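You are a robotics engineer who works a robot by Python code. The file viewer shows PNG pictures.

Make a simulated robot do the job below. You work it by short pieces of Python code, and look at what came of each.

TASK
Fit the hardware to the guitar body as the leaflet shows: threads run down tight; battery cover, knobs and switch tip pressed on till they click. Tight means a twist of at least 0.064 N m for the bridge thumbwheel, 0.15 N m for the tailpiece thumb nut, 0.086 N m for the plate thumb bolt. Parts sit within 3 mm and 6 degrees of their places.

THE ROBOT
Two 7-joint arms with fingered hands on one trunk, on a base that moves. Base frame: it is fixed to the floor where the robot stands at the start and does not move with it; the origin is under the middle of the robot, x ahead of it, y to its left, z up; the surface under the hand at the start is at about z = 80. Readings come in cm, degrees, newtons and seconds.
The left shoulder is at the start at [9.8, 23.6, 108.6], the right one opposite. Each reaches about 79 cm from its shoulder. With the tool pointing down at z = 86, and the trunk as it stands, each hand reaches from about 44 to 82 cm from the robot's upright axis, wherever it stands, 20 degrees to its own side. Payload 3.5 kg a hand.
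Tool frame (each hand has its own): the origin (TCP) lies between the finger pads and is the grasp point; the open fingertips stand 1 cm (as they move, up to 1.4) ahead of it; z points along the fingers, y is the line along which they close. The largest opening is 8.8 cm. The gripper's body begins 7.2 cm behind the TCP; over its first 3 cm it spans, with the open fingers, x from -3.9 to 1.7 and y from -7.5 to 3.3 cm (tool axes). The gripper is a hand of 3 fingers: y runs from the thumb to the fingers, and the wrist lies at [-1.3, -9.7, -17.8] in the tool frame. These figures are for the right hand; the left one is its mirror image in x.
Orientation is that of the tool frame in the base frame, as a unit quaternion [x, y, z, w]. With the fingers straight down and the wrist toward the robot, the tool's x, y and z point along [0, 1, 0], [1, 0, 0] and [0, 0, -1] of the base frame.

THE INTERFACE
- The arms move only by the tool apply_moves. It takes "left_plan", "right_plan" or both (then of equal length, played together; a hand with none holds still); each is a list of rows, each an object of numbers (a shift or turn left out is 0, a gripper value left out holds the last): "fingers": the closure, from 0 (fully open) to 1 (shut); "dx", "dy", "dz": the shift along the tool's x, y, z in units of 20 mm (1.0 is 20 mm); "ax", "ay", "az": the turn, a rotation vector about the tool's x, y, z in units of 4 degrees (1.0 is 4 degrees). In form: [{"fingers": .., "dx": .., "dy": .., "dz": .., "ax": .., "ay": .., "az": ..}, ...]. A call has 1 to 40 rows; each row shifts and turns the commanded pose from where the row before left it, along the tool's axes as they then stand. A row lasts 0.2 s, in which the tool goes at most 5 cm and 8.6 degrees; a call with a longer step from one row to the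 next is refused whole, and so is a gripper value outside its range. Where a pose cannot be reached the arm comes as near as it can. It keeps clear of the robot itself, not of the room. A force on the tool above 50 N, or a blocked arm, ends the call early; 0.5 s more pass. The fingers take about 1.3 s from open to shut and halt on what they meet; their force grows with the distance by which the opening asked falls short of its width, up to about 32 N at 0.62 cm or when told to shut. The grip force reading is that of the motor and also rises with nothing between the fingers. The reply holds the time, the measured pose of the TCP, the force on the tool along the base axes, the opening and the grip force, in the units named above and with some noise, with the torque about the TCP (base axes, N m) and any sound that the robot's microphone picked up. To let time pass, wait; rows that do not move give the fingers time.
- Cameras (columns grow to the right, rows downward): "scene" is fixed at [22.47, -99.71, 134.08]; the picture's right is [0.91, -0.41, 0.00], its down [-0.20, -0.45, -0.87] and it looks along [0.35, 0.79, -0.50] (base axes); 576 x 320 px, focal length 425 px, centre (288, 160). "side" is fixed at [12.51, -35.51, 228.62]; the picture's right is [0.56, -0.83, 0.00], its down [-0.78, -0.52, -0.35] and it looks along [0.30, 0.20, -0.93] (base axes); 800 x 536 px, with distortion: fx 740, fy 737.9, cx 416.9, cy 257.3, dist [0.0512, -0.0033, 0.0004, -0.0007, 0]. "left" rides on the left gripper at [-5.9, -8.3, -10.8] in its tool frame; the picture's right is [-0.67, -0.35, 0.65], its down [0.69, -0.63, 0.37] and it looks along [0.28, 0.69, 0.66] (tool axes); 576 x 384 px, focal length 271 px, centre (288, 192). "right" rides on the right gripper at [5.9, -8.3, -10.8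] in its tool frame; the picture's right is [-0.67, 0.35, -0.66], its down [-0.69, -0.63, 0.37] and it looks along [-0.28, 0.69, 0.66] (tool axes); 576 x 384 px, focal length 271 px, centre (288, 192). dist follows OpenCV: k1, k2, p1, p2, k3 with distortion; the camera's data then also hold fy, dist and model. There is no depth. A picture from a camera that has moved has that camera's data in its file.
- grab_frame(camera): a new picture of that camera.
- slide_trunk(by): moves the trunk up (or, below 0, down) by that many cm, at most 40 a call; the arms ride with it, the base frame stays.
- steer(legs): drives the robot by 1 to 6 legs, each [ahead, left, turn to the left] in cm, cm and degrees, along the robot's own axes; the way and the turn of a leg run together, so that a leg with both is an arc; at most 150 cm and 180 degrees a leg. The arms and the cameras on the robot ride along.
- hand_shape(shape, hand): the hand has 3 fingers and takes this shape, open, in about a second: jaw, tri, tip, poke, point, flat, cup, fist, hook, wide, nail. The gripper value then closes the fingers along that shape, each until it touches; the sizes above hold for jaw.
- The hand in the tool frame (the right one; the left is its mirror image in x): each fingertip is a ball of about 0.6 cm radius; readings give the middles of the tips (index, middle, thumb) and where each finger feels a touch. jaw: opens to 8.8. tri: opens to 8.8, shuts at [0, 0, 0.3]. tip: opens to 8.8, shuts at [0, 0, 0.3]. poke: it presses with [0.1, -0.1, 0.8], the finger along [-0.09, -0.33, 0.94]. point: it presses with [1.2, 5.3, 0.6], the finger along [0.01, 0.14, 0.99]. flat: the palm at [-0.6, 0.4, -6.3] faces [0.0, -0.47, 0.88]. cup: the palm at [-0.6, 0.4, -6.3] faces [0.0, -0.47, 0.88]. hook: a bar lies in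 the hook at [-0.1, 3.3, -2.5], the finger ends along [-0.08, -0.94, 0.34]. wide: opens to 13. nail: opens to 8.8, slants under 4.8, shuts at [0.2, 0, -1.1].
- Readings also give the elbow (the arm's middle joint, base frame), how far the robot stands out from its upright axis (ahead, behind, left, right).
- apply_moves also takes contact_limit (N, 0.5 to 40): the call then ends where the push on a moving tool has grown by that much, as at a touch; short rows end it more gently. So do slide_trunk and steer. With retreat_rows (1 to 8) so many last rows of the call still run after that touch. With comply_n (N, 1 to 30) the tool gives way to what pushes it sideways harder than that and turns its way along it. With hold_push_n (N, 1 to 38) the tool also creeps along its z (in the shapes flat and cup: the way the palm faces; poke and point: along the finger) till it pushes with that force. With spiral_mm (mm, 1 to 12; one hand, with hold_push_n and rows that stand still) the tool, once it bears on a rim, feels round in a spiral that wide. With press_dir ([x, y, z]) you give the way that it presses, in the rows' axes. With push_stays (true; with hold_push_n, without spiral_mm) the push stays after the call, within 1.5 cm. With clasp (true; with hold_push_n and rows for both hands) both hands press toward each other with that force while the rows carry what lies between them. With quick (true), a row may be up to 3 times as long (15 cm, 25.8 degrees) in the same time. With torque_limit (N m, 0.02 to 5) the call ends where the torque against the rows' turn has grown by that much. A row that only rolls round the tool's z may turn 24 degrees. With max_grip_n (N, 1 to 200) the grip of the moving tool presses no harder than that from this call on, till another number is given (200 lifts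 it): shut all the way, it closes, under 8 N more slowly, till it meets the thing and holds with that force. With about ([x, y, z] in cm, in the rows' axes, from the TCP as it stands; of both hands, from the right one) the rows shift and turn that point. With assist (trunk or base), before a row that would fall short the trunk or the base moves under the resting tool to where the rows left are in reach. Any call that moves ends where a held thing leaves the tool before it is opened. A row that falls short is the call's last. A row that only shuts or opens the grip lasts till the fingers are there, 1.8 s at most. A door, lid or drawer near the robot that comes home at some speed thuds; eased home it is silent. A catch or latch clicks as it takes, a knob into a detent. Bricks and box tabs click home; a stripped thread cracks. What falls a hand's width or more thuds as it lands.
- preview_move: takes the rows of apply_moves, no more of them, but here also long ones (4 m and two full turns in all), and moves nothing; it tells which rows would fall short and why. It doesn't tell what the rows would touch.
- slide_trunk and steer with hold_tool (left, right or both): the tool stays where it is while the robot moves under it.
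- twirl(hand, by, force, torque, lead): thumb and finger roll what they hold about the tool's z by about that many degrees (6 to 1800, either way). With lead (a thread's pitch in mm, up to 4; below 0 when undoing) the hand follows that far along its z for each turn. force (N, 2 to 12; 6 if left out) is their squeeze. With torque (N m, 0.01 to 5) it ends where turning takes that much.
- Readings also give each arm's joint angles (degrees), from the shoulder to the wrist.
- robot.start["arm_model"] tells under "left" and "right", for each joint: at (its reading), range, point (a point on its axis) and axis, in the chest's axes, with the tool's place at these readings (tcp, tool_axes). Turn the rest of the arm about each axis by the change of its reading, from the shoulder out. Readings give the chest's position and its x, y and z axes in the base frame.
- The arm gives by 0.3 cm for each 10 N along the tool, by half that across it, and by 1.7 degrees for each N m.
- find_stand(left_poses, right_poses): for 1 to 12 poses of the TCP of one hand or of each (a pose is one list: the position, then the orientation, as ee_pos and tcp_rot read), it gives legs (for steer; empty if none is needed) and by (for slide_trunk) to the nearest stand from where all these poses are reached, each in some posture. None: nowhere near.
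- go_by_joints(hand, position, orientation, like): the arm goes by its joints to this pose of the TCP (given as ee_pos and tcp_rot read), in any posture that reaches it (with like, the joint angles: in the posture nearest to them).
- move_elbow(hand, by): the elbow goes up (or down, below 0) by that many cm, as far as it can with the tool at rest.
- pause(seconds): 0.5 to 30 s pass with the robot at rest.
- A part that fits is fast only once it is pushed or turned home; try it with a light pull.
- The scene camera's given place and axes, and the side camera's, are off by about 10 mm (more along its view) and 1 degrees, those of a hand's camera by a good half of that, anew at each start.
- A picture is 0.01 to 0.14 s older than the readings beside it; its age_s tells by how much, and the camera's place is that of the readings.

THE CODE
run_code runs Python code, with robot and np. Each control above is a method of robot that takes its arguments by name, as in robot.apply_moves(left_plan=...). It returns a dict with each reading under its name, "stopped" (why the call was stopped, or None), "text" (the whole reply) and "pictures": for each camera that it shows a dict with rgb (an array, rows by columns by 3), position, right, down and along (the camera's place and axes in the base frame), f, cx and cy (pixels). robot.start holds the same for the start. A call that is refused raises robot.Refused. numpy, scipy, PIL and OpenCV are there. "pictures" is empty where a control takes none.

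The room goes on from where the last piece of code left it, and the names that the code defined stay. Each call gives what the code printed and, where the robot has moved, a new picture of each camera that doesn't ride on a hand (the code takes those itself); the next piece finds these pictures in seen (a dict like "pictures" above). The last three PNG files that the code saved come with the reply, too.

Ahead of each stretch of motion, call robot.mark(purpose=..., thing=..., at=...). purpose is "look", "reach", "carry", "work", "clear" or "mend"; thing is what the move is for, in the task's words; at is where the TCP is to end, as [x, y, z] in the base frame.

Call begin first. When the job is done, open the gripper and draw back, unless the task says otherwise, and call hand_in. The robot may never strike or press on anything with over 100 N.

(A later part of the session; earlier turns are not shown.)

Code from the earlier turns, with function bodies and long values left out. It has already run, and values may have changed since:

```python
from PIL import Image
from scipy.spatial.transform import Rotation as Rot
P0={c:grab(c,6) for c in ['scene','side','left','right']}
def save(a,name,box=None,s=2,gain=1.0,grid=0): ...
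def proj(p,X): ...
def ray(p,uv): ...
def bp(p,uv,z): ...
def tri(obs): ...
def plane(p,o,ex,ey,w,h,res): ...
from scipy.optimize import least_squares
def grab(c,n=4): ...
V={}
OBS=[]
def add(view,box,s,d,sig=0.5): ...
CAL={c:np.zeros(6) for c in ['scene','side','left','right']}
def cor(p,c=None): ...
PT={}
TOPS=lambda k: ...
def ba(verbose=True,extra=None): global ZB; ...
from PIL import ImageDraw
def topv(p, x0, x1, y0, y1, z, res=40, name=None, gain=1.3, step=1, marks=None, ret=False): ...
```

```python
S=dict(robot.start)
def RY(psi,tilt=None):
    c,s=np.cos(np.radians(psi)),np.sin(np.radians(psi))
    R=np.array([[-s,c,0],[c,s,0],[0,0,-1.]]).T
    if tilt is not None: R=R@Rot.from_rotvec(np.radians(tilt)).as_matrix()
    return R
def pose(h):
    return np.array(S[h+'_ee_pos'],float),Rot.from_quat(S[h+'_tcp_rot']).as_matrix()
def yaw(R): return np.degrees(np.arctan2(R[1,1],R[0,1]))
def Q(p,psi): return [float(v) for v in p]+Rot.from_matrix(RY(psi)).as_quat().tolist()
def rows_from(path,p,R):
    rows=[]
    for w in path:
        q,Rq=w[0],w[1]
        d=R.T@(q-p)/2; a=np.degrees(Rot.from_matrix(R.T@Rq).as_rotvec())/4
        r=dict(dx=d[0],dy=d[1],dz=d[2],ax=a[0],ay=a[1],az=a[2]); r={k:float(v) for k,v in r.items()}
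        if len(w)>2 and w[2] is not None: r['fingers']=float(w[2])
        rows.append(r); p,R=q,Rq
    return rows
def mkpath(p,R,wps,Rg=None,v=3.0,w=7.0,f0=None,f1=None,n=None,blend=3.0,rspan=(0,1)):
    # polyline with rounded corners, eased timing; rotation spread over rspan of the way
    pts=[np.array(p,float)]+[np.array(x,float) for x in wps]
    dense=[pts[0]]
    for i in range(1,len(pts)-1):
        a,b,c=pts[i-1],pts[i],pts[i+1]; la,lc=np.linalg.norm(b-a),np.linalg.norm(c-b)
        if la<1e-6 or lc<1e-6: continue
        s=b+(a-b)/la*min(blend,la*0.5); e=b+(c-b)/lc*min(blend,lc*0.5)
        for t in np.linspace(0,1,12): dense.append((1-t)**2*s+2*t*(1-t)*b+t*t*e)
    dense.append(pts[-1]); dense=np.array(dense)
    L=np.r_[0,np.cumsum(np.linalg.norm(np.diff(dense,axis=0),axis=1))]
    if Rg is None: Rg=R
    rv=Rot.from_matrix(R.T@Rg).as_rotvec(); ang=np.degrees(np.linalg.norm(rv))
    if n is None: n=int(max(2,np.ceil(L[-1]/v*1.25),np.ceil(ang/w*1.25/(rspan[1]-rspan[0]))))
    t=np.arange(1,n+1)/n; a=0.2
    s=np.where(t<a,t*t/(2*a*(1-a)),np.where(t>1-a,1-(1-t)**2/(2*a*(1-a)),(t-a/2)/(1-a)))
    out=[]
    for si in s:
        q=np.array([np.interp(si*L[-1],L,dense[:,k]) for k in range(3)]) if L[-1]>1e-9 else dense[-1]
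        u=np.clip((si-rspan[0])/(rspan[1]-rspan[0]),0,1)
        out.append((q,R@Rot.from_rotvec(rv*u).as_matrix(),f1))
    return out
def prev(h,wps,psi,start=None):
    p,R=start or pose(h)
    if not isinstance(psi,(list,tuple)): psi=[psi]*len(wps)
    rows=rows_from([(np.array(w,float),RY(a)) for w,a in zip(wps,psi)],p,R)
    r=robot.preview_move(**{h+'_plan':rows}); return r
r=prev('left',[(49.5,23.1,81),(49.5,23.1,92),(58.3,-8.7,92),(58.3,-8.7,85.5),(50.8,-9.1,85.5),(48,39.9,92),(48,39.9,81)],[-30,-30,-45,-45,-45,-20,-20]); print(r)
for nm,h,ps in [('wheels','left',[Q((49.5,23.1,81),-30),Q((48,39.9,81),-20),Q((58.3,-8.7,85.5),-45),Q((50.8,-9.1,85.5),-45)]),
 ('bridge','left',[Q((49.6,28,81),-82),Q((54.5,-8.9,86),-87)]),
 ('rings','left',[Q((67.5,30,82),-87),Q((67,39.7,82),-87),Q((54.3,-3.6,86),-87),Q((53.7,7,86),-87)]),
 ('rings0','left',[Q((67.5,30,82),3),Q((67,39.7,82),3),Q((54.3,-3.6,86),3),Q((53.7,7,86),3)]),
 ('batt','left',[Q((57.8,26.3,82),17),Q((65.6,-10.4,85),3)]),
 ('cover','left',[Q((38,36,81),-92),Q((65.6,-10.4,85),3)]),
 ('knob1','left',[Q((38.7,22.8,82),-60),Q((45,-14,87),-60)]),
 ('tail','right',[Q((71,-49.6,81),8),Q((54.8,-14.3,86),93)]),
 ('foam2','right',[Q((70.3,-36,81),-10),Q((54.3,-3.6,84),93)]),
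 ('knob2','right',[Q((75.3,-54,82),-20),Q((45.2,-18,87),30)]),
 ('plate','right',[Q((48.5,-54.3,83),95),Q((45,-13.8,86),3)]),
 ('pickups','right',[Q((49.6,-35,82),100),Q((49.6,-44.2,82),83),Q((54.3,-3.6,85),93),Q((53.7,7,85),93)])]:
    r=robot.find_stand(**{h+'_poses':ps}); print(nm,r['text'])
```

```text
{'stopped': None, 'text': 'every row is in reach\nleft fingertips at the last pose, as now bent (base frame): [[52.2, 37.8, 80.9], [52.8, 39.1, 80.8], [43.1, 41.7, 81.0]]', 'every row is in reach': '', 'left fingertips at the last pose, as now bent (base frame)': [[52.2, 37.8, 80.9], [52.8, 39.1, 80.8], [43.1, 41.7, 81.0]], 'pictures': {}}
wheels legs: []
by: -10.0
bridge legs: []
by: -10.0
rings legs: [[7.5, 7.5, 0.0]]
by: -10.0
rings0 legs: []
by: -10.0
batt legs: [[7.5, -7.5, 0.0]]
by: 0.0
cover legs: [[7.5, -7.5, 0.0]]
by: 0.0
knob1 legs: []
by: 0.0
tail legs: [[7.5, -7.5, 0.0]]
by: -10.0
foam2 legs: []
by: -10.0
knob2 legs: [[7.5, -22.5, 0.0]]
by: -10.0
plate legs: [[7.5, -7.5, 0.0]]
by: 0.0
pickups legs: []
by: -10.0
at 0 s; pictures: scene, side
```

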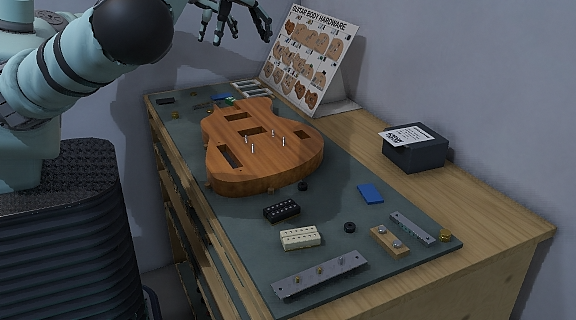

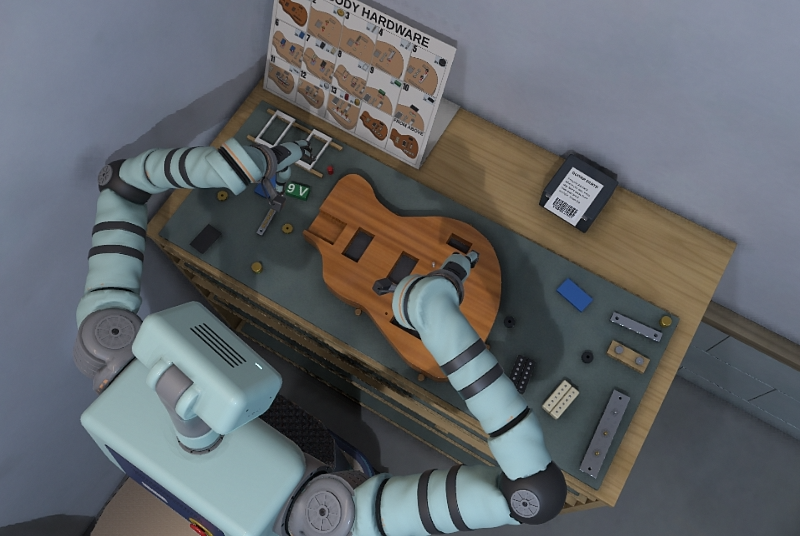

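```python
LOG=[]
def upd(r,show=True):
    for k,v in r.items():
        if k not in('pictures',): S[k]=v
    LOG.append({k:v for k,v in r.items() if k!='pictures'})
    if show=='all': print(r['text'])
    return r
robot.mark(purpose='reach',thing='bridge thumbwheel',at=[49.5,23.1,82])
r=upd(robot.hand_shape(shape='nail',hand='left'),'all')
r=upd(robot.slide_trunk(by=-10),'all')
V['left1']=grab('left'); V['right1']=grab('right'); V['side1']=grab('side')
save(V['left1'],'l.png',None,2,1.3,20); save(V['right1'],'r.png',None,2,1.3,20)
```

```text
time_s: 0.9
left_ee_pos: [53.0, 18.54, 104.92]
left_tcp_rot: [0.707, 0.707, 0.0, -0.001]
left_contact_force: [1.0, -0.1, -0.2]
left_wrist_torque: [-0.01, -0.02, 0.0]
left_gripper_width: 8.74
left_finger_force: 0.1
left_shape: nail
left_fingertips: [[-0.12, 4.91, 0.14], [0.71, -0.36, -3.48], [-0.04, -5.03, 0.13]]
left_joint angles: [79.4, 58.3, -28.2, 115.7, 113.9, -136.7, 109.6]
left_elbow: [33.56, 41.93, 107.22]
right_ee_pos: [48.21, -18.33, 113.27]
right_tcp_rot: [0.707, 0.707, -0.001, -0.001]
right_contact_force: [-0.5, -0.5, 0.7]
right_wrist_torque: [0.02, 0.02, 0.01]
right_gripper_width: 8.76
right_finger_force: 0.1
right_shape: jaw
right_fingertips: [[0.48, 4.88, 0.22], [-0.88, 5.0, 0.32], [0.0, -5.08, 0.11]]
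right_joint angles: [122.4, 79.8, -69.3, 117.0, -123.4, 107.4, -148.1]
right_elbow: [26.01, -44.88, 123.45]
trunk travel left (down, up): [-16.4, 29.0]
robot x, y, heading: [-0.36, -0.23, -0.1]
stands out: [58.6, 23.1, 49.5, 50.9]
chest position: [4.04, 0.04, 108.2]
chest axes: [[0.9745, 0.0, -0.2242], [0.0, 1.0, 0.0001], [0.2242, -0.0001, 0.9745]]
time_s: 2.0
left_ee_pos: [53.07, 18.66, 102.19]
left_tcp_rot: [0.706, 0.708, 0.0, -0.008]
left_contact_force: [0.3, 0.7, 0.1]
left_wrist_torque: [0.0, -0.03, 0.01]
left_gripper_width: 8.73
left_finger_force: 0.1
left_shape: nail
left_fingertips: [[-0.12, 4.91, 0.14], [0.74, -0.29, -3.95], [-0.04, -5.03, 0.13]]
left_joint angles: [87.4, 67.2, -39.8, 117.7, 111.3, -122.2, 105.6]
left_elbow: [33.02, 44.27, 108.89]
right_ee_pos: [48.61, -18.39, 110.54]
right_tcp_rot: [0.707, 0.707, -0.002, -0.006]
right_contact_force: [-0.2, -0.3, 0.5]
right_wrist_torque: [0.0, 0.0, 0.0]
right_gripper_width: 8.77
right_finger_force: 0.0
right_shape: jaw
right_fingertips: [[0.48, 4.88, 0.22], [-0.88, 5.0, 0.32], [0.0, -5.08, 0.11]]
right_joint angles: [122.9, 80.5, -68.3, 118.4, -123.7, 108.1, -147.4]
right_elbow: [27.34, -44.82, 120.61]
the left forearm leant on something, up to 25 N
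trunk travel left (down, up): [-14.5, 31.0]
robot x, y, heading: [-0.37, -0.23, -0.1]
stands out: [58.7, 23.5, 51.0, 51.1]
chest position: [4.97, -0.06, 106.1]
chest axes: [[0.9675, 0.0002, -0.2529], [0.0, 1.0, 0.0006], [0.2529, -0.0006, 0.9675]]
stops so far: 1
stopped: the arm was blocked (no touch is felt); the commanded pose is now the measured one
at 2 s; pictures: scene, side, l.png, r.png
```

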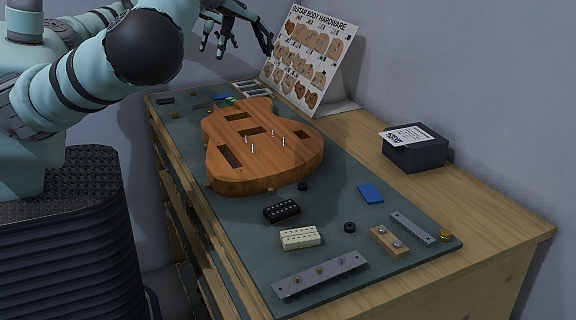

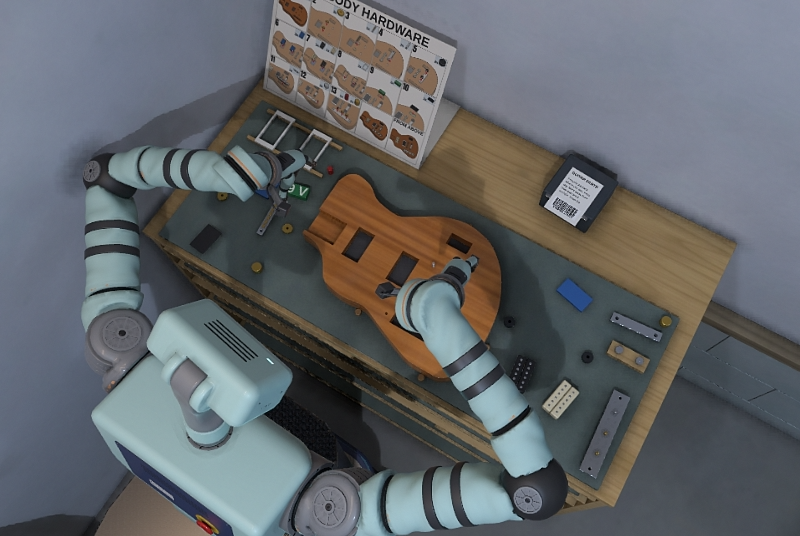

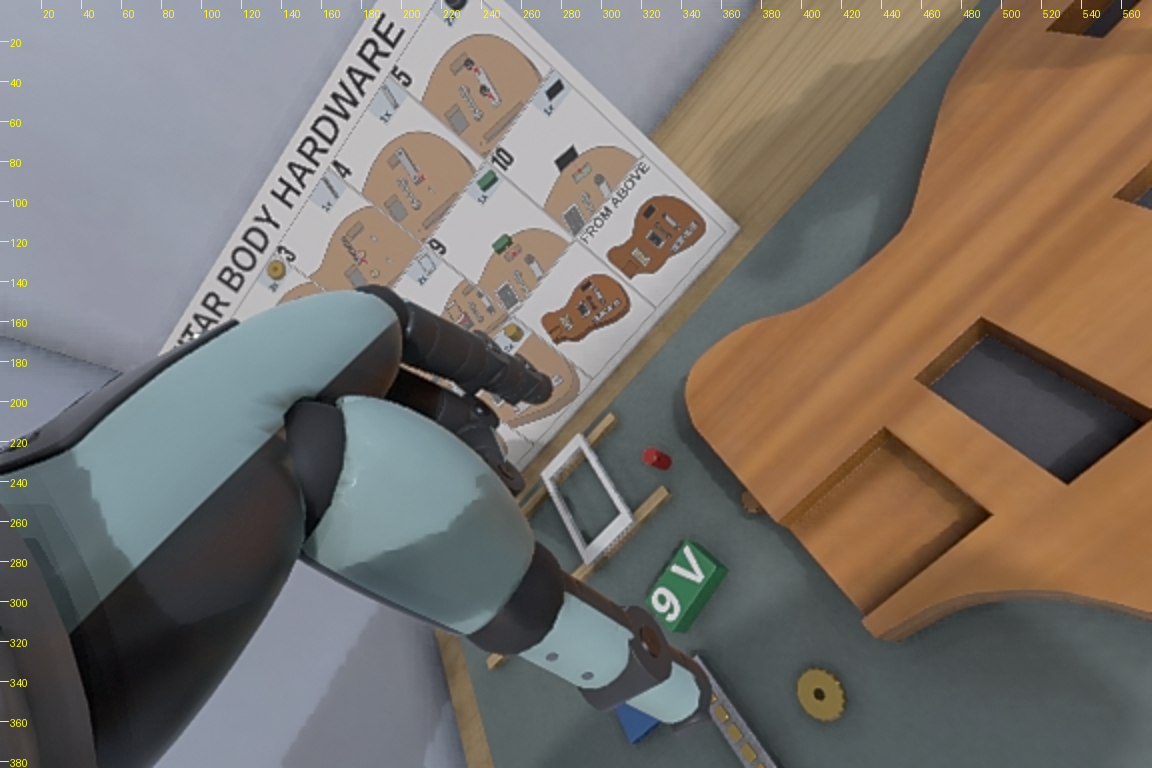

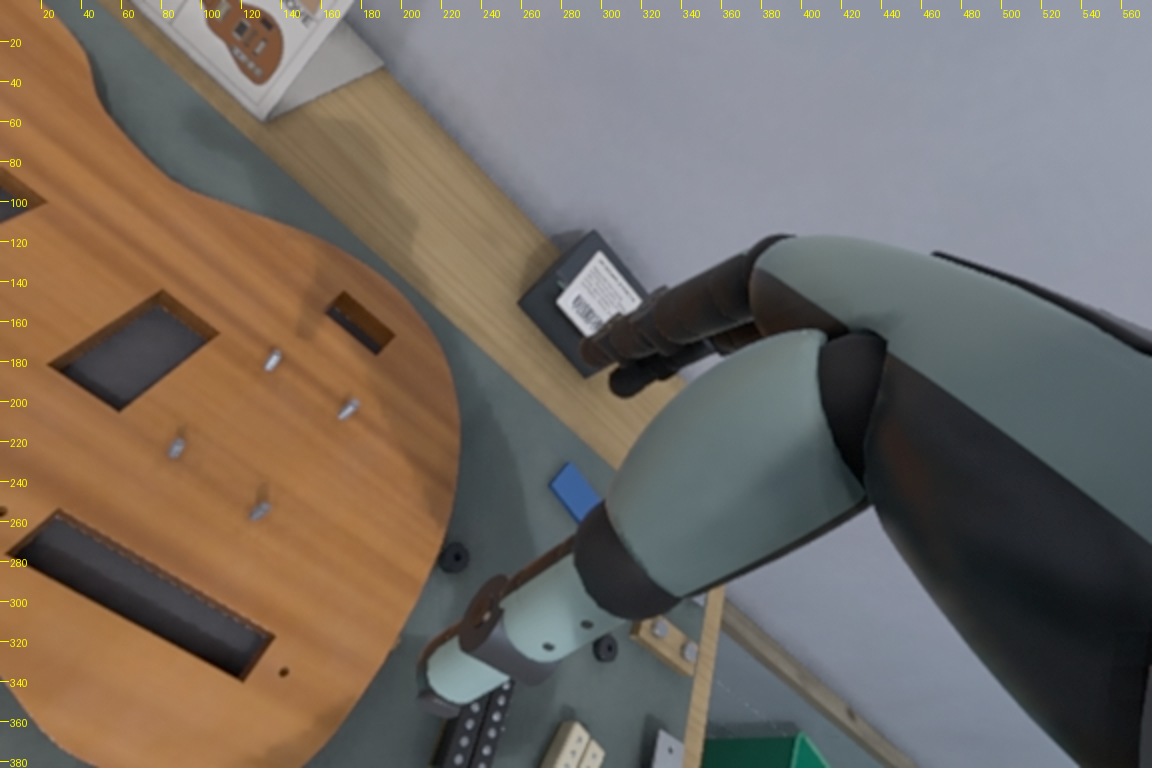

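```python
AM=robot.start['arm_model']
def fk(h,q):
    m=AM[h]; R=np.eye(3); t=np.zeros(3); pts=[]; axs=[]
    for i in range(7):
        a=np.array(m['axis'][i]); a=a/np.linalg.norm(a); p=np.array(m['point'][i])
        pts.append(R@p+t); axs.append(R@a)
        th=np.radians(q[i]-m['at'][i]); K=np.array([[0,-a[2],a[1]],[a[2],0,-a[0]],[-a[1],a[0],0]])
        Ri=np.eye(3)+np.sin(th)*K+(1-np.cos(th))*K@K
        t=R@(p-Ri@p)+t; R=R@Ri
    return R@np.array(m['tcp'])+t, R@np.array(m['tool_axes']).T, np.array(pts), np.array(axs)
def chest(): return np.array(S['chest position']),np.array(S['chest axes']).T
cp,cR=chest()
for h in('left','right'):
    p,R,pts,_=fk(h,S[h+'_joint angles']); print(h,cp+cR@p,S[h+'_ee_pos'],cp+cR@pts[3],S[h+'_elbow'],cp+cR@pts[5])
def chest_at(dx,dy,by,hd=0):
    pitch=np.radians(12.96-0.85*by); Rz=Rot.from_euler('z',hd,degrees=True).as_matrix()
    return Rz@np.array([4.04-0.46*by,0,108.2+by])+[dx,dy,0],Rz@Rot.from_euler('y',pitch).as_matrix()
def ik(h,p,R,ch,q0,wn=0.05,it=80):
    cp,cR=ch; p=cR.T@(np.asarray(p,float)-cp); R=cR.T@R
    rg=np.array(AM[h]['range']); mid=rg.mean(1); half=(rg[:,1]-rg[:,0])/2; q=np.array(q0,float)
    for k in range(it):
        pp,RR,pts,axs=fk(h,q)
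        e=np.r_[(p-pp)/20,Rot.from_matrix(R@RR.T).as_rotvec()]
        J=np.vstack([np.cross(axs,pp-pts).T/20,axs.T])
        Ji=J.T@np.linalg.inv(J@J.T+1e-3*np.eye(6))
        g=-((q-mid)/half)**5
        dq=Ji@e+(np.eye(7)-np.linalg.pinv(J)@J)@g*wn*(k<it-10)
        dq*=min(1,0.25/max(1e-9,abs(dq).max()))
        q=np.clip(q+np.degrees(dq),rg[:,0]+1,rg[:,1]-1)
    pp,RR,pts,axs=fk(h,q)
    err=np.linalg.norm(p-pp)+20*np.linalg.norm(Rot.from_matrix(R@RR.T).as_rotvec())
    return q,err,cp+cR@pts[3],min((q-rg[:,0]).min(),(rg[:,1]-q).min())
TASKS=[('wh1','left',(49.5,23.1,81),(0,-30,-60)),('wh2','left',(48,39.9,81),(30,0,-30)),('postf','left',(58.3,-8.7,85.5),(0,-30,-60)),('postn','left',(50.8,-9.1,85.5),(0,-30,-60)),
('bridge','left',(49.6,28,81),(-82,8)),('bridgeP','left',(54.5,-8.9,86),(-87,3)),('foam1','left',(56,33,81),(-87,3)),('ring1','left',(67,39.7,82),(-87,3)),('ring2','left',(67.5,30,82),(-87,3)),('neckP','left',(53.7,7,85),(-87,3)),
('batt','left',(57.8,26.3,82),(17,-73)),('battP','left',(65.6,-10.4,85),(3,-87)),('cover','left',(38,36,81),(-92,-2,88)),('knob1','left',(38.7,22.8,82),(0,-30,-60)),('tip','left',(65.9,23.4,82),(0,-30)),('knobP','left',(45,-14,87),(-30,-60)),
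('tail','right',(71,-49.6,81),(8,)),('tailP','right',(54.8,-14.3,86),(93,-87)),('nut1','right',(57.7,-27.7,81),(0,30,90)),('nut2','right',(60,-44.5,81),(0,30)),('foam2','right',(70.3,-36,81),(-10,80)),('brP','right',(54.3,-3.6,85),(93,3)),('neckP','right',(53.7,7,85),(93,3)),
('black','right',(49.6,-35,82),(100,10)),('cream','right',(49.6,-44.2,82),(83,-7)),('plate','right',(48.5,-54.3,83),(95,)),('plateP','right',(45,-13.8,86),(3,)),('bolt2','right',(64.7,-53.3,83),(0,-30)),('HL','right',(44.6,-6.3,86),(0,30,60)),('knob2','right',(75.3,-54,82),(0,-30))]
for st in [(0,-12,-10),(4,-12,-10)]:
    print(st); ch=chest_at(*st)
    for nm,h,p,ys in TASKS:
        s=''
        for y in ys:
            q,err,el,mg=ik(h,p,RY(y),ch,[90,60,-50,90,110,-90,130] if h=='left' else [90,60,-50,90,-110,90,-130],0.3)
            s+=' | %d: '%y+('FAIL %.1f'%err if err>0.2 else 'm%d el%s q%s'%(mg,el.round().astype(int).tolist(),q[3:].round().astype(int).tolist()))
        print(nm,s)
sd=cor(V['side0'])
print('bumper',[bp(sd,(372,470),z) for z in(10,20,30)],[bp(sd,(340,430),z) for z in(10,20,30)])
sc=cor(V['scene0'])
print(tri([(sc,(120,143)),(sd,(352,447))]))
```

```text
left [ 52.76  18.6  102.31] [53.07, 18.66, 102.19] [ 32.92  43.95 108.78] [33.02, 44.27, 108.89] [ 43.19  19.65 120.17]
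right [ 48.22 -18.4  110.76] [48.61, -18.39, 110.54] [ 27.33 -44.92 120.65] [27.34, -44.82, 120.61] [ 38.66 -19.75 128.61]
(0, -12, -10)
wh1  | 0: m11 el[18, 39, 109] q[132, 82, -50, 73] | -30: m20 el[17, 40, 109] q[124, 115, -36, 8] | -60: m33 el[20, 41, 91] q[109, 130, -90, -8]
wh2  | 30: m21 el[13, 39, 111] q[119, 83, -47, 79] | 0: m21 el[12, 39, 109] q[111, 115, -34, 12] | -30: m15 el[13, 40, 106] q[98, 148, -53, -37]
postf  | 0: m35 el[43, 21, 105] q[108, 94, -99, 118] | -30: m35 el[42, 24, 100] q[109, 91, -86, 76] | -60: m43 el[42, 25, 95] q[101, 105, -84, 32]
postn  | 0: m20 el[42, 20, 109] q[124, 99, -101, 134] | -30: m18 el[41, 25, 102] q[125, 91, -89, 92] | -60: m25 el[40, 27, 97] q[119, 102, -79, 46]
bridge  | -82: m13 el[22, 41, 92] q[93, 150, -109, -31] | 8: m15 el[16, 39, 110] q[129, 82, -47, 74]
bridgeP  | -87: m41 el[42, 24, 93] q[99, 123, -92, 7] | 3: m28 el[42, 20, 108] q[116, 99, -101, 130]
foam1  | -87: m8 el[29, 38, 93] q[64, 155, -126, -39] | 3: m36 el[19, 40, 106] q[107, 97, -48, 46]
ring1  | -87: FAIL 10.4 | 3: m65 el[29, 38, 94] q[68, 95, -79, 25]
ring2  | -87: FAIL 3.4 | 3: m60 el[30, 37, 96] q[83, 92, -76, 46]
neckP  | -87: m26 el[34, 34, 93] q[103, 137, -97, -8] | 3: m13 el[33, 34, 104] q[130, 93, -96, 110]
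batt  | 17: m29 el[24, 40, 102] q[115, 87, -78, 85] | -73: m23 el[29, 37, 91] q[79, 140, -111, -22]
battP  | 3: m56 el[44, 17, 102] q[88, 90, -99, 107] | -87: m47 el[44, 14, 92] q[62, 116, -107, -9]
cover  | -92: FAIL 1.8 | -2: m2 el[3, 36, 112] q[131, 112, -28, 7] | 88: m7 el[15, 35, 116] q[136, 104, -88, 160]
knob1  | 0: FAIL 12.1 | -30: FAIL 0.6 | -60: m11 el[8, 40, 107] q[133, 143, -57, -37]
tip  | 0: m49 el[30, 37, 97] q[95, 90, -76, 57] | -30: m58 el[31, 36, 92] q[84, 106, -85, 14]
knobP  | -30: m14 el[43, 20, 106] q[130, 95, -94, 110] | -60: m18 el[42, 23, 100] q[126, 99, -81, 64]
tail  | 8: FAIL 3.2
tailP  | 93: FAIL 26.3 | -87: m27 el[40, -29, 114] q[78, -107, 124, -67]
nut1  | 0: m23 el[37, -54, 108] q[121, -140, 74, -113] | 30: m26 el[35, -56, 107] q[118, -120, 49, -145] | 90: FAIL 34.9
nut2  | 0: m30 el[27, -62, 105] q[113, -127, 59, -140] | 30: FAIL 8.3
foam2  | -10: m38 el[38, -52, 107] q[89, -125, 62, -127] | 80: FAIL 52.4
brP  | 93: FAIL 22.6 | 3: m30 el[41, -32, 113] q[99, -125, 80, -101]
neckP  | 93: FAIL 22.9 | 3: m28 el[39, -22, 111] q[75, -118, 81, -107]
black  | 100: FAIL 40.2 | 10: m4 el[26, -62, 105] q[139, -138, 71, -131]
cream  | 83: FAIL 39.6 | -7: m7 el[20, -64, 106] q[136, -135, 71, -129]
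plate  | 95: FAIL 60.1
plateP  | 3: m11 el[39, -42, 115] q[133, -134, 91, -92]
bolt2  | 0: m6 el[28, -62, 105] q[92, -107, 53, -165] | -30: m32 el[30, -60, 106] q[96, -131, 72, -129]
HL  | 0: m24 el[40, -33, 116] q[120, -128, 92, -88] | 30: m18 el[41, -39, 114] q[125, -131, 74, -109] | 60: m21 el[41, -43, 113] q[123, -114, 49, -140]
knob2  | 0: FAIL 6.5 | -30: m30 el[38, -53, 105] q[60, -114, 62, -142]
(4, -12, -10)
wh1  | 0: m3 el[18, 38, 112] q[140, 77, -44, 76] | -30: m12 el[17, 39, 110] q[132, 113, -34, 6] | -60: m27 el[20, 42, 92] q[117, 132, -87, -9]
wh2  | 30: m14 el[14, 38, 112] q[125, 80, -43, 78] | 0: m14 el[12, 38, 110] q[117, 115, -33, 9] | -30: m17 el[13, 40, 106] q[104, 145, -56, -36]
postf  | 0: m26 el[46, 21, 107] q[117, 97, -100, 127] | -30: m26 el[45, 25, 101] q[118, 91, -87, 84] | -60: m32 el[45, 26, 96] q[111, 104, -81, 39]
postn  | 0: m13 el[45, 19, 111] q[131, 102, -101, 143] | -30: m10 el[45, 26, 104] q[133, 92, -91, 101] | -60: m16 el[44, 28, 98] q[128, 100, -79, 54]
bridge  | -82: m12 el[22, 42, 93] q[101, 151, -106, -32] | 8: m7 el[16, 38, 112] q[137, 78, -43, 75]
bridgeP  | -87: m34 el[45, 26, 94] q[109, 121, -87, 12] | 3: m20 el[45, 20, 110] q[124, 101, -102, 138]
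foam1  | -87: m6 el[29, 40, 93] q[75, 157, -121, -39] | 3: m27 el[20, 39, 109] q[116, 95, -39, 47]
ring1  | -87: FAIL 4.5 | 3: m61 el[29, 40, 96] q[79, 100, -73, 29]
ring2  | -87: m19 el[41, 31, 95] q[39, 145, -137, -38] | 3: m49 el[30, 39, 98] q[94, 93, -71, 50]
neckP  | -87: m26 el[35, 36, 94] q[113, 137, -93, -6] | 3: m4 el[36, 35, 104] q[139, 95, -98, 117]
batt  | 17: m20 el[25, 40, 104] q[123, 86, -73, 88] | -73: m21 el[29, 39, 91] q[90, 142, -107, -21]
battP  | 3: m45 el[48, 18, 104] q[98, 93, -100, 116] | -87: m44 el[47, 18, 92] q[77, 120, -101, -2]
cover  | -92: FAIL 1.9 | -2: FAIL 6.2 | 88: FAIL 0.9
knob1  | 0: FAIL 15.2 | -30: FAIL 5.8 | -60: m5 el[8, 38, 106] q[138, 143, -59, -39]
tip  | 0: m38 el[31, 39, 99] q[105, 90, -74, 61] | -30: m49 el[32, 38, 93] q[95, 108, -80, 17]
knobP  | -30: m7 el[46, 19, 108] q[136, 97, -95, 119] | -60: m10 el[46, 23, 102] q[133, 98, -83, 73]
tail  | 8: m1 el[35, -60, 105] q[88, -101, 48, -171]
tailP  | 93: FAIL 22.3 | -87: m25 el[44, -30, 115] q[88, -105, 123, -59]
nut1  | 0: m13 el[40, -55, 108] q[130, -144, 80, -109] | 30: m16 el[37, -58, 107] q[127, -127, 54, -140] | 90: FAIL 31.4
nut2  | 0: m21 el[28, -63, 105] q[122, -130, 62, -138] | 30: FAIL 6.3
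foam2  | -10: m32 el[40, -54, 107] q[101, -132, 67, -122] | 80: FAIL 47.7
brP  | 93: FAIL 17.9 | 3: m28 el[45, -32, 114] q[107, -127, 84, -96]
neckP  | 93: FAIL 17.3 | 3: m26 el[42, -22, 112] q[83, -120, 84, -101]
black  | 100: FAIL 37.6 | 10: FAIL 4.6
cream  | 83: FAIL 38.0 | -7: m1 el[21, -61, 114] q[142, -130, 52, -111]
plate  | 95: FAIL 56.6
plateP  | 3: m5 el[43, -40, 116] q[139, -133, 95, -87]
bolt2  | 0: m10 el[28, -63, 105] q[103, -111, 54, -162] | -30: m28 el[30, -62, 106] q[107, -135, 76, -127]
HL  | 0: m19 el[43, -32, 117] q[125, -128, 96, -83] | 30: m12 el[45, -38, 114] q[131, -133, 79, -103] | 60: m14 el[45, -42, 113] q[130, -121, 54, -132]
knob2  | 0: FAIL 2.2 | -30: m37 el[39, -57, 106] q[75, -121, 64, -134]
bumper [array([ 21.08, -13.87,  10.  ]), array([ 20.68, -14.85,  20.  ]), array([ 20.28, -15.84,  30.  ])] [array([25.12,  0.21, 10.  ]), array([24.53, -1.42, 20.  ]), array([23.95, -3.06, 30.  ])]
(array([ 20.47, -17.06,  94.91]), [array([-7.9,  1.9]), array([ 4.7, -7.7])])
at 2 s; pictures: none, as the robot has not moved
```

```python
robot.mark(purpose='mend',thing='left elbow clear of the wall',at=[56,5.6,102])
r=upd(robot.steer(legs=[[3,-13,0]]),'all')
V['left2']=grab('left'); V['right2']=grab('right'); V['side2']=grab('side')
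save(V['left2'],'l.png',None,2.5,1.3,20); save(V['right2'],'r.png',None,2.5,1.3,20)
```

```text
time_s: 3.9
left_ee_pos: [56.21, 5.65, 102.01]
left_tcp_rot: [0.706, 0.708, 0.0, -0.008]
left_contact_force: [-0.1, -0.5, 0.4]
left_wrist_torque: [0.02, -0.01, 0.01]
left_gripper_width: 8.73
left_finger_force: 0.0
left_shape: nail
left_fingertips: [[-0.12, 4.91, 0.14], [0.74, -0.29, -3.95], [-0.04, -5.03, 0.13]]
left_joint angles: [87.4, 67.1, -39.8, 117.7, 111.3, -122.3, 105.6]
left_elbow: [35.63, 31.12, 108.72]
right_ee_pos: [51.58, -31.38, 110.52]
right_tcp_rot: [0.707, 0.707, -0.003, -0.007]
right_contact_force: [-0.3, 0.3, -0.2]
right_wrist_torque: [-0.01, 0.03, 0.0]
right_gripper_width: 8.77
right_finger_force: 0.1
right_shape: jaw
right_fingertips: [[0.48, 4.88, 0.22], [-0.88, 5.0, 0.32], [0.0, -5.08, 0.11]]
right_joint angles: [122.9, 80.5, -68.3, 118.5, -123.6, 108.1, -147.4]
right_elbow: [30.19, -58.09, 120.76]
trunk travel left (down, up): [-14.5, 30.9]
robot x, y, heading: [2.83, -13.18, -0.1]
stands out: [58.8, 25.0, 51.1, 51.1]
chest position: [7.98, -12.99, 106.2]
chest axes: [[0.9674, 0.0003, -0.2534], [-0.0004, 1.0, -0.0002], [0.2534, 0.0002, 0.9674]]
stops so far: 1
at 4 s; pictures: scene, side, l.png, r.png
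```

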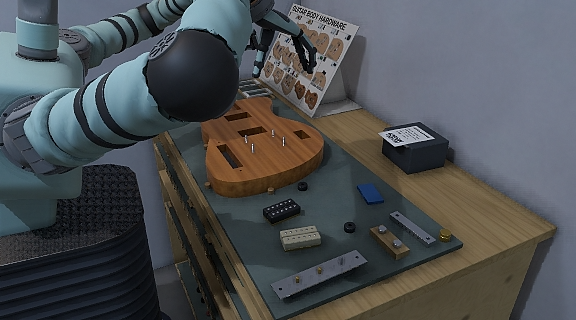

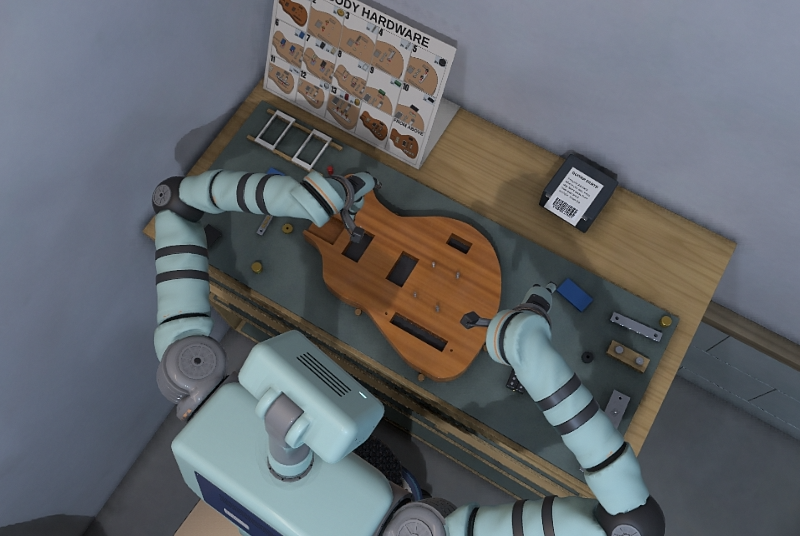

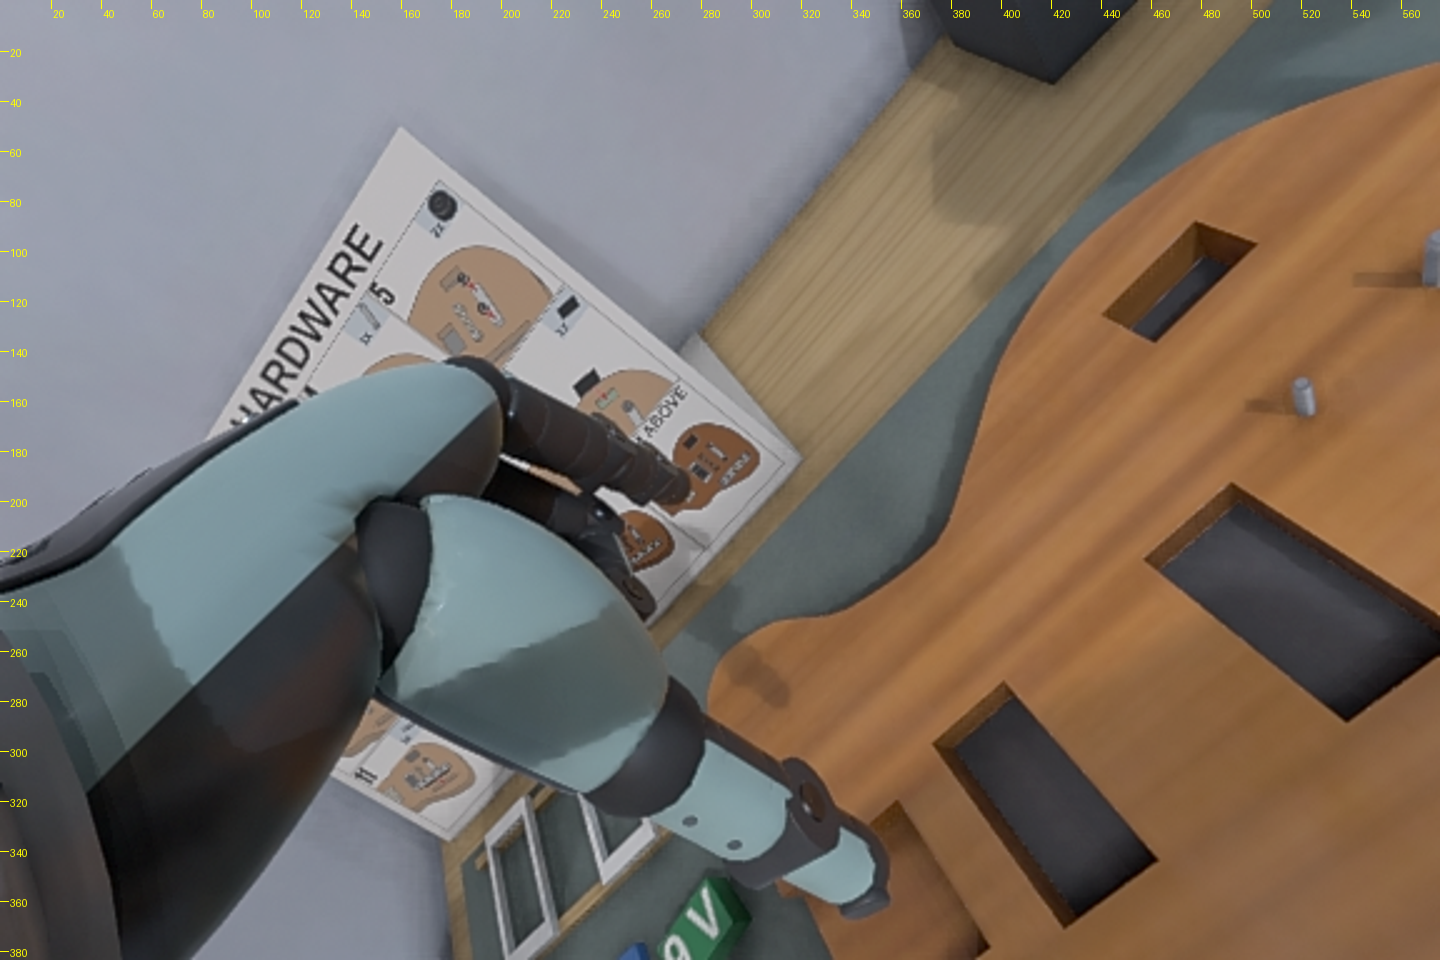

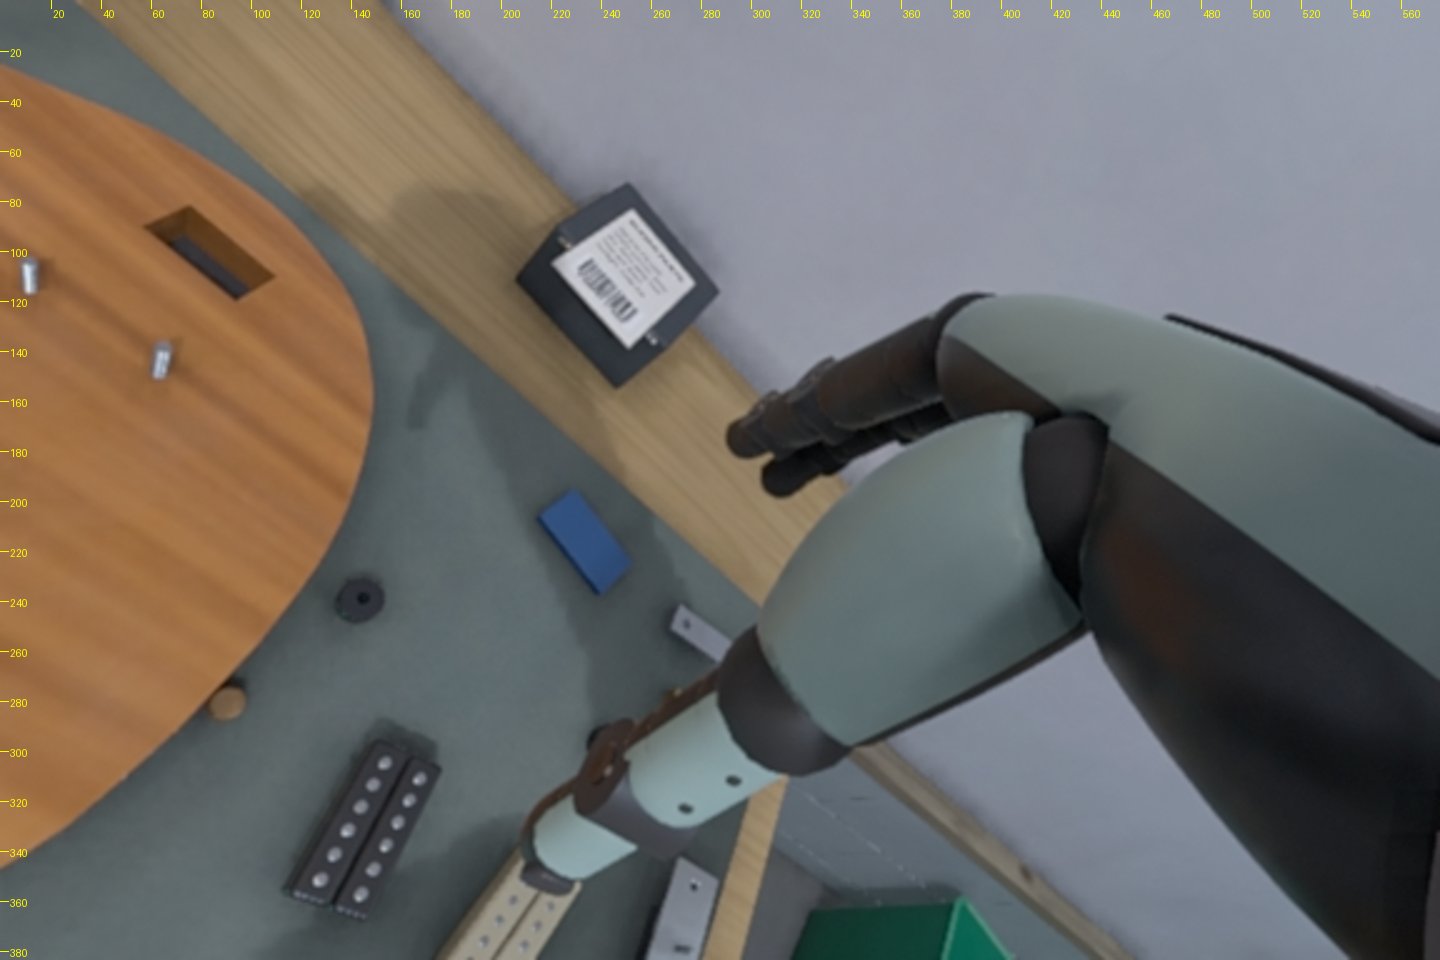

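```python
from scipy.ndimage import map_coordinates, gaussian_filter, gaussian_filter1d
def edgefit(img,a,b,w=3.0,sign=0,trim=0.12,mask=None):
    # returns (point,dir,rms,n) of the strongest step near segment a-b ; normal = right of a->b in the picture
    a=np.array(a,float); b=np.array(b,float); L=np.linalg.norm(b-a); d=(b-a)/L; n=np.array([-d[1],d[0]])
    ts=np.linspace(max(trim*L,1.5),L-max(trim*L,1.5),max(5,int(L/1.0))); os_=np.arange(-w-1,w+1.01,0.2)
    X=a+ts[:,None,None]*d+os_[None,:,None]*n
    H,W=img.shape[:2]
    ok=(X[...,0].min(1)>1)&(X[...,0].max(1)<W-2)&(X[...,1].min(1)>1)&(X[...,1].max(1)<H-2)
    if ok.sum()<5: return None
    X=X[ok]; ts=ts[ok]
    v=map_coordinates(img,[X[...,1],X[...,0]],order=3,mode='nearest')
    v=gaussian_filter1d(v,1.0,axis=0,mode='nearest')
    g=gaussian_filter1d(v,2.0,axis=1,order=1)
    g=g*sign if sign else abs(g)
    g[:,:5]=0; g[:,-5:]=0
    i=g.argmax(1); i=np.clip(i,1,len(os_)-2); k=np.arange(len(i))
    den=g[k,i-1]-2*g[k,i]+g[k,i+1]; off=os_[i]+0.2*np.where(abs(den)>1e-9,0.5*(g[k,i-1]-g[k,i+1])/np.where(abs(den)>1e-9,den,1),0).clip(-1,1)
    best=None; rng=np.random.default_rng(0)
    for _ in range(100):
        j=rng.choice(len(ts),2,replace=False)
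        if abs(ts[j[0]]-ts[j[1]])<0.25*(ts[-1]-ts[0]): continue
        c=np.polyfit(ts[j],off[j],1); m=abs(np.polyval(c,ts)-off)<0.45
        if best is None or m.sum()>best.sum(): best=m
    c=np.polyfit(ts[best],off[best],1); rms=np.std(np.polyval(c,ts[best])-off[best])
    p0=a+n*c[1]; dd=d+n*c[0]
    return p0,dd/np.linalg.norm(dd),rms,best.mean(),(ts[best].min()/L,ts[best].max()/L),np.median(g[k,i][best])*5
def isect(l1,l2):
    t=np.linalg.solve(np.stack([l1[1],-l2[1]],1),l2[0]-l1[0]); return l1[0]+t[0]*l1[1]
def quadfit(img,uv,w=3.0,inside_dark=True):
    uv=np.array(uv,float); n=len(uv)
    area=sum(uv[i,0]*uv[(i+1)%n,1]-uv[(i+1)%n,0]*uv[i,1] for i in range(n))
    sg=0 if inside_dark is None else (-np.sign(area) if inside_dark else np.sign(area))
    for ww in (w,1.2):
        ls=[edgefit(img,uv[i],uv[(i+1)%n],ww,sg) for i in range(n)]
        out=[]
        for i in range(n):
            l1,l2=ls[i-1],ls[i]
            if l1 is None or l2 is None or min(l1[3],l2[3])<0.6 or l1[4][1]<0.7 or l2[4][0]>0.3 or min(l1[5],l2[5])<3: out.append(None)
            else: out.append(isect(l1,l2))
        uv=np.array([uv[i] if out[i] is None else out[i] for i in range(n)])
    return out
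def autoquads(view,quads='NBAC',w=3.0,sig=0.25,skip=(),shift=(0,0)):
    global OBS
    p=V[view]; img=p['rgb'][...,0].astype(float); got={}
    for c in quads:
        ks=[c+s for s in('fl','fr','nr','nl')]; X=np.array([PT[k] for k in ks]); q=cor(p)
        if ((X-q['position'])@q['along']).min()<2: continue
        uv=proj(q,X)+shift
        if abs(uv).max()>2000: continue
        for k,u,u0 in zip(ks,quadfit(img,uv,w),uv):
            if u is not None and k not in skip and np.linalg.norm(u-u0)<2.2*w: got[k]=u
    OBS=[o for o in OBS if not(o[0]==view and o[1] in got)]
    for k,u in got.items(): OBS.append((view,k,u,sig))
    return got
add('left2',(0,0),2.5,dict(Afl=(1101,315),Afr=(1197,221),Anr=(1259,244),Anl=(1155,343),Bfl=(1143,559),Bfr=(1232,482),Bnl=(1347,722),Nfl=(932,744),Nfr=(1005,681),Nnr=(1159,860),Nnl=(1065,928),Pfr=(897,800),Pnr=(991,947),bft=(1302,383),bfb=(1306,411),lBR=(802,459),lTR=(401,126)),0.8)
add('right2',(0,0),2.5,dict(Afl=(190,205),Afr=(276,277),Anr=(237,300),Anl=(143,228),bft=(29,262),bfb=(30,289),tft=(163,346),tfb=(159,375),nut1=(363,598),tl=(686,624),plf=(694,885),f2a=(575,489),f2b=(540,516),f2c=(600,590),f2d=(631,561)),0.8)
ba(False)
for v in ['side0','side2','left0','left1','left2','right0','right1','right2']:
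    g=autoquads(v,'NBAC' if v!='side0' else 'NA',w=2.0); print(v,list(g))
ba()
save(V['side2'],'a.png',(375,225,485,365),9,1.3,10)
q=V['left1']; ex=np.array([0.055,-1,0]); 
save(plane(cor(q),PT['lTR']-ex*28,ex,(PT['lBR']-PT['lTR'])/np.linalg.norm(PT['lBR']-PT['lTR']),28,14,60),'b.png',None,1,1.3)
```

```text
ZB 85.56 +- 0.39
scene [ 0.1  -0.92 -0.11 -0.24 -0.48 -0.33] [0.45 0.44 0.56 0.17 0.21 0.19]
side [ 0.03 -0.04  0.74  0.17 -0.1   0.41] [0.59 0.62 0.61 0.25 0.23 0.17]
left [-0.17  0.06 -0.13  0.73  0.32 -0.06] [0.31 0.3  0.44 0.23 0.25 0.18]
right [-0.02  0.33  0.67  0.22  0.17 -0.04] [0.3  0.31 0.42 0.23 0.25 0.2 ]
left0 rms 0.28 [] [ 0.   -0.02 -0.    0.05  0.02 -0.02]
left2 rms 0.47 [] [-0.    0.02  0.   -0.03 -0.01  0.02]
right0 rms 0.36 [] [-0.01 -0.01 -0.02  0.05 -0.06 -0.03]
right2 rms 0.51 [] [ 0.01  0.01  0.02 -0.04  0.07  0.03]
scene0 rms 0.49 [('lTR', [2.4, -0.4])] 
side0 rms 0.43 [('lTR', [0.8, 2.2])] 
side0 ['Nfl', 'Nfr', 'Nnr', 'Nnl', 'Afl', 'Afr', 'Anr', 'Anl']
side2 ['Nfl', 'Nfr', 'Nnr', 'Nnl', 'Bfl', 'Bfr', 'Bnr', 'Bnl', 'Afl', 'Afr', 'Anr', 'Anl', 'Cfl', 'Cfr', 'Cnr', 'Cnl']
left0 ['Nfl', 'Nfr', 'Nnr', 'Nnl', 'Bfl', 'Afl', 'Anl']
left1 ['Nfl', 'Nfr', 'Nnr', 'Nnl', 'Afl', 'Anl']
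left2 ['Nfl', 'Nfr', 'Nnr', 'Nnl', 'Bfl', 'Bfr', 'Bnl', 'Afl', 'Afr', 'Anr', 'Anl']
right0 ['Nfr', 'Bfl', 'Bfr', 'Bnr', 'Bnl', 'Afl', 'Afr', 'Anr', 'Anl', 'Cfl', 'Cfr', 'Cnr', 'Cnl']
right1 ['Nfr', 'Bfl', 'Bfr', 'Bnr', 'Bnl', 'Afl', 'Afr', 'Anr', 'Anl', 'Cfl', 'Cfr', 'Cnr', 'Cnl']
right2 ['Afl', 'Afr', 'Anr', 'Anl']
ZB 85.62 +- 0.38
scene [ 0.   -1.09 -0.07 -0.33 -0.43 -0.33] [0.44 0.43 0.53 0.17 0.19 0.18]
side [-0.32 -0.44  0.94  0.    0.06  0.46] [0.52 0.56 0.57 0.22 0.2  0.16]
left [-0.05 -0.12 -0.14  0.68  0.44  0.1 ] [0.3  0.29 0.43 0.16 0.21 0.14]
right [-0.12  0.36  0.62  0.19  0.32 -0.05] [0.29 0.3  0.41 0.18 0.18 0.16]
left0 rms 0.26 [] [-0.01 -0.04 -0.    0.07  0.   -0.03]
left1 rms 0.09 [] [ 0.01 -0.   -0.02  0.    0.04 -0.  ]
left2 rms 0.38 [] [-0.01  0.04  0.02 -0.06 -0.03  0.04]
right0 rms 0.35 [] [ 0.01  0.01 -0.01  0.04 -0.   -0.09]
right1 rms 0.17 [] [-0.04 -0.02 -0.01  0.03 -0.11  0.06]
right2 rms 0.40 [] [ 0.02  0.01  0.02 -0.08  0.13  0.02]
scene0 rms 0.52 [('lTR', [2.6, 0.0])] 
side0 rms 0.51 [('lTR', [1.1, 2.8])] 
side2 rms 1.16 [('Nfl', [3.7, 2.0]), ('Nnl', [-1.7, -0.9])] 
Bfl [57.62 -1.74 85.61] [0.39 0.3  0.38]
Bfr [57.8  -5.61 85.63] [0.38 0.3  0.38]
Pfr [56.17 11.38 85.62] [0.39 0.3  0.38]
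Pnr [50.64 11.06 85.62] [0.39 0.3  0.38]
Pfl [55.83 18.24 85.62] [0.4  0.31 0.38]
Pnl [50.24 17.97 85.62] [0.39 0.31 0.38]
HL [44.54 -6.44 85.62] [0.38 0.29 0.38]
Cnl [43.38 -7.95 85.62] [0.37 0.29 0.38]
nut1 [ 57.52 -27.71  82.73] [0.39 0.31 0.4 ]
bft [58.11 -8.86 87.63] [0.38 0.3  0.39]
bfb [58.11 -8.86 85.62] [0.38 0.3  0.38]
Nnl [50.01  8.5  85.62] [0.38 0.3  0.38]
Nfl [57.05  8.87 85.63] [0.39 0.3  0.38]
Nfr [57.25  5.   85.63] [0.39 0.3  0.38]
Nnr [50.21  4.63 85.62] [0.38 0.3  0.38]
Bnl [50.57 -2.12 85.62] [0.38 0.29 0.38]
Bnr [50.78 -5.96 85.62] [0.38 0.29 0.38]
Anl [63.83 -8.2  85.62] [0.39 0.3  0.38]
Afl [66.54 -8.07 85.62] [0.39 0.3  0.38]
Afr [ 66.77 -12.96  85.62] [0.39 0.3  0.38]
Anr [ 64.08 -13.08  85.63] [0.39 0.3  0.38]
Cfl [45.86 -7.83 85.62] [0.37 0.29 0.38]
Cfr [ 46.45 -19.84  85.62] [0.37 0.3  0.38]
Cnr [ 44.   -19.97  85.62] [0.37 0.3  0.38]
HR [ 45.29 -21.33  85.62] [0.37 0.3  0.38]
bnt [50.71 -9.26 87.76] [0.38 0.29 0.4 ]
bnb [50.71 -9.26 85.62] [0.38 0.29 0.38]
tnt [ 50.6  -14.62  88.  ] [0.38 0.3  0.41]
tnb [ 50.59 -14.62  85.62] [0.38 0.3  0.38]
tft [ 58.72 -14.21  88.04] [0.38 0.3  0.39]
tfb [ 58.72 -14.22  85.62] [0.38 0.3  0.38]
wh1 [49.47 22.62 81.94] [0.4  0.33 0.49]
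tip [65.72 22.95 83.19] [0.51 0.36 0.64]
r2fr [72.25 27.11 82.68] [0.52 0.38 0.59]
r2fl [71.84 31.79 82.96] [0.52 0.41 0.6 ]
r2nr [63.07 26.51 82.77] [0.55 0.43 0.81]
wh2 [47.99 39.25 81.71] [0.44 0.42 0.54]
knob1 [38.74 22.42 82.76] [0.41 0.36 0.5 ]
nut2 [ 59.77 -44.45  82.72] [0.39 0.35 0.41]
plf [ 55.73 -53.47  83.61] [0.39 0.36 0.41]
pln [ 40.89 -54.77  83.57] [0.38 0.36 0.43]
tl [ 70.04 -45.5   82.75] [0.42 0.35 0.43]
tr [ 71.14 -53.55  82.72] [0.43 0.37 0.45]
bolt1 [ 64.12 -48.78  83.74] [0.4  0.36 0.42]
bolt2 [ 64.41 -53.16  83.62] [0.4  0.36 0.42]
f2a [ 72.39 -33.09  82.31] [0.42 0.33 0.43]
f2b [ 68.85 -32.34  82.17] [0.41 0.33 0.43]
f2c [ 67.59 -38.84  82.22] [0.41 0.34 0.43]
f2d [ 71.13 -39.58  82.19] [0.42 0.34 0.43]
knob2 [ 74.88 -53.93  83.19] [0.44 0.38 0.45]
lTR [ 93.25   8.55 106.66] [0.6  0.36 0.41]
lBR [77.48  7.48 80.53] [0.47 0.33 0.47]
at 4 s; pictures: a.png, b.png
```

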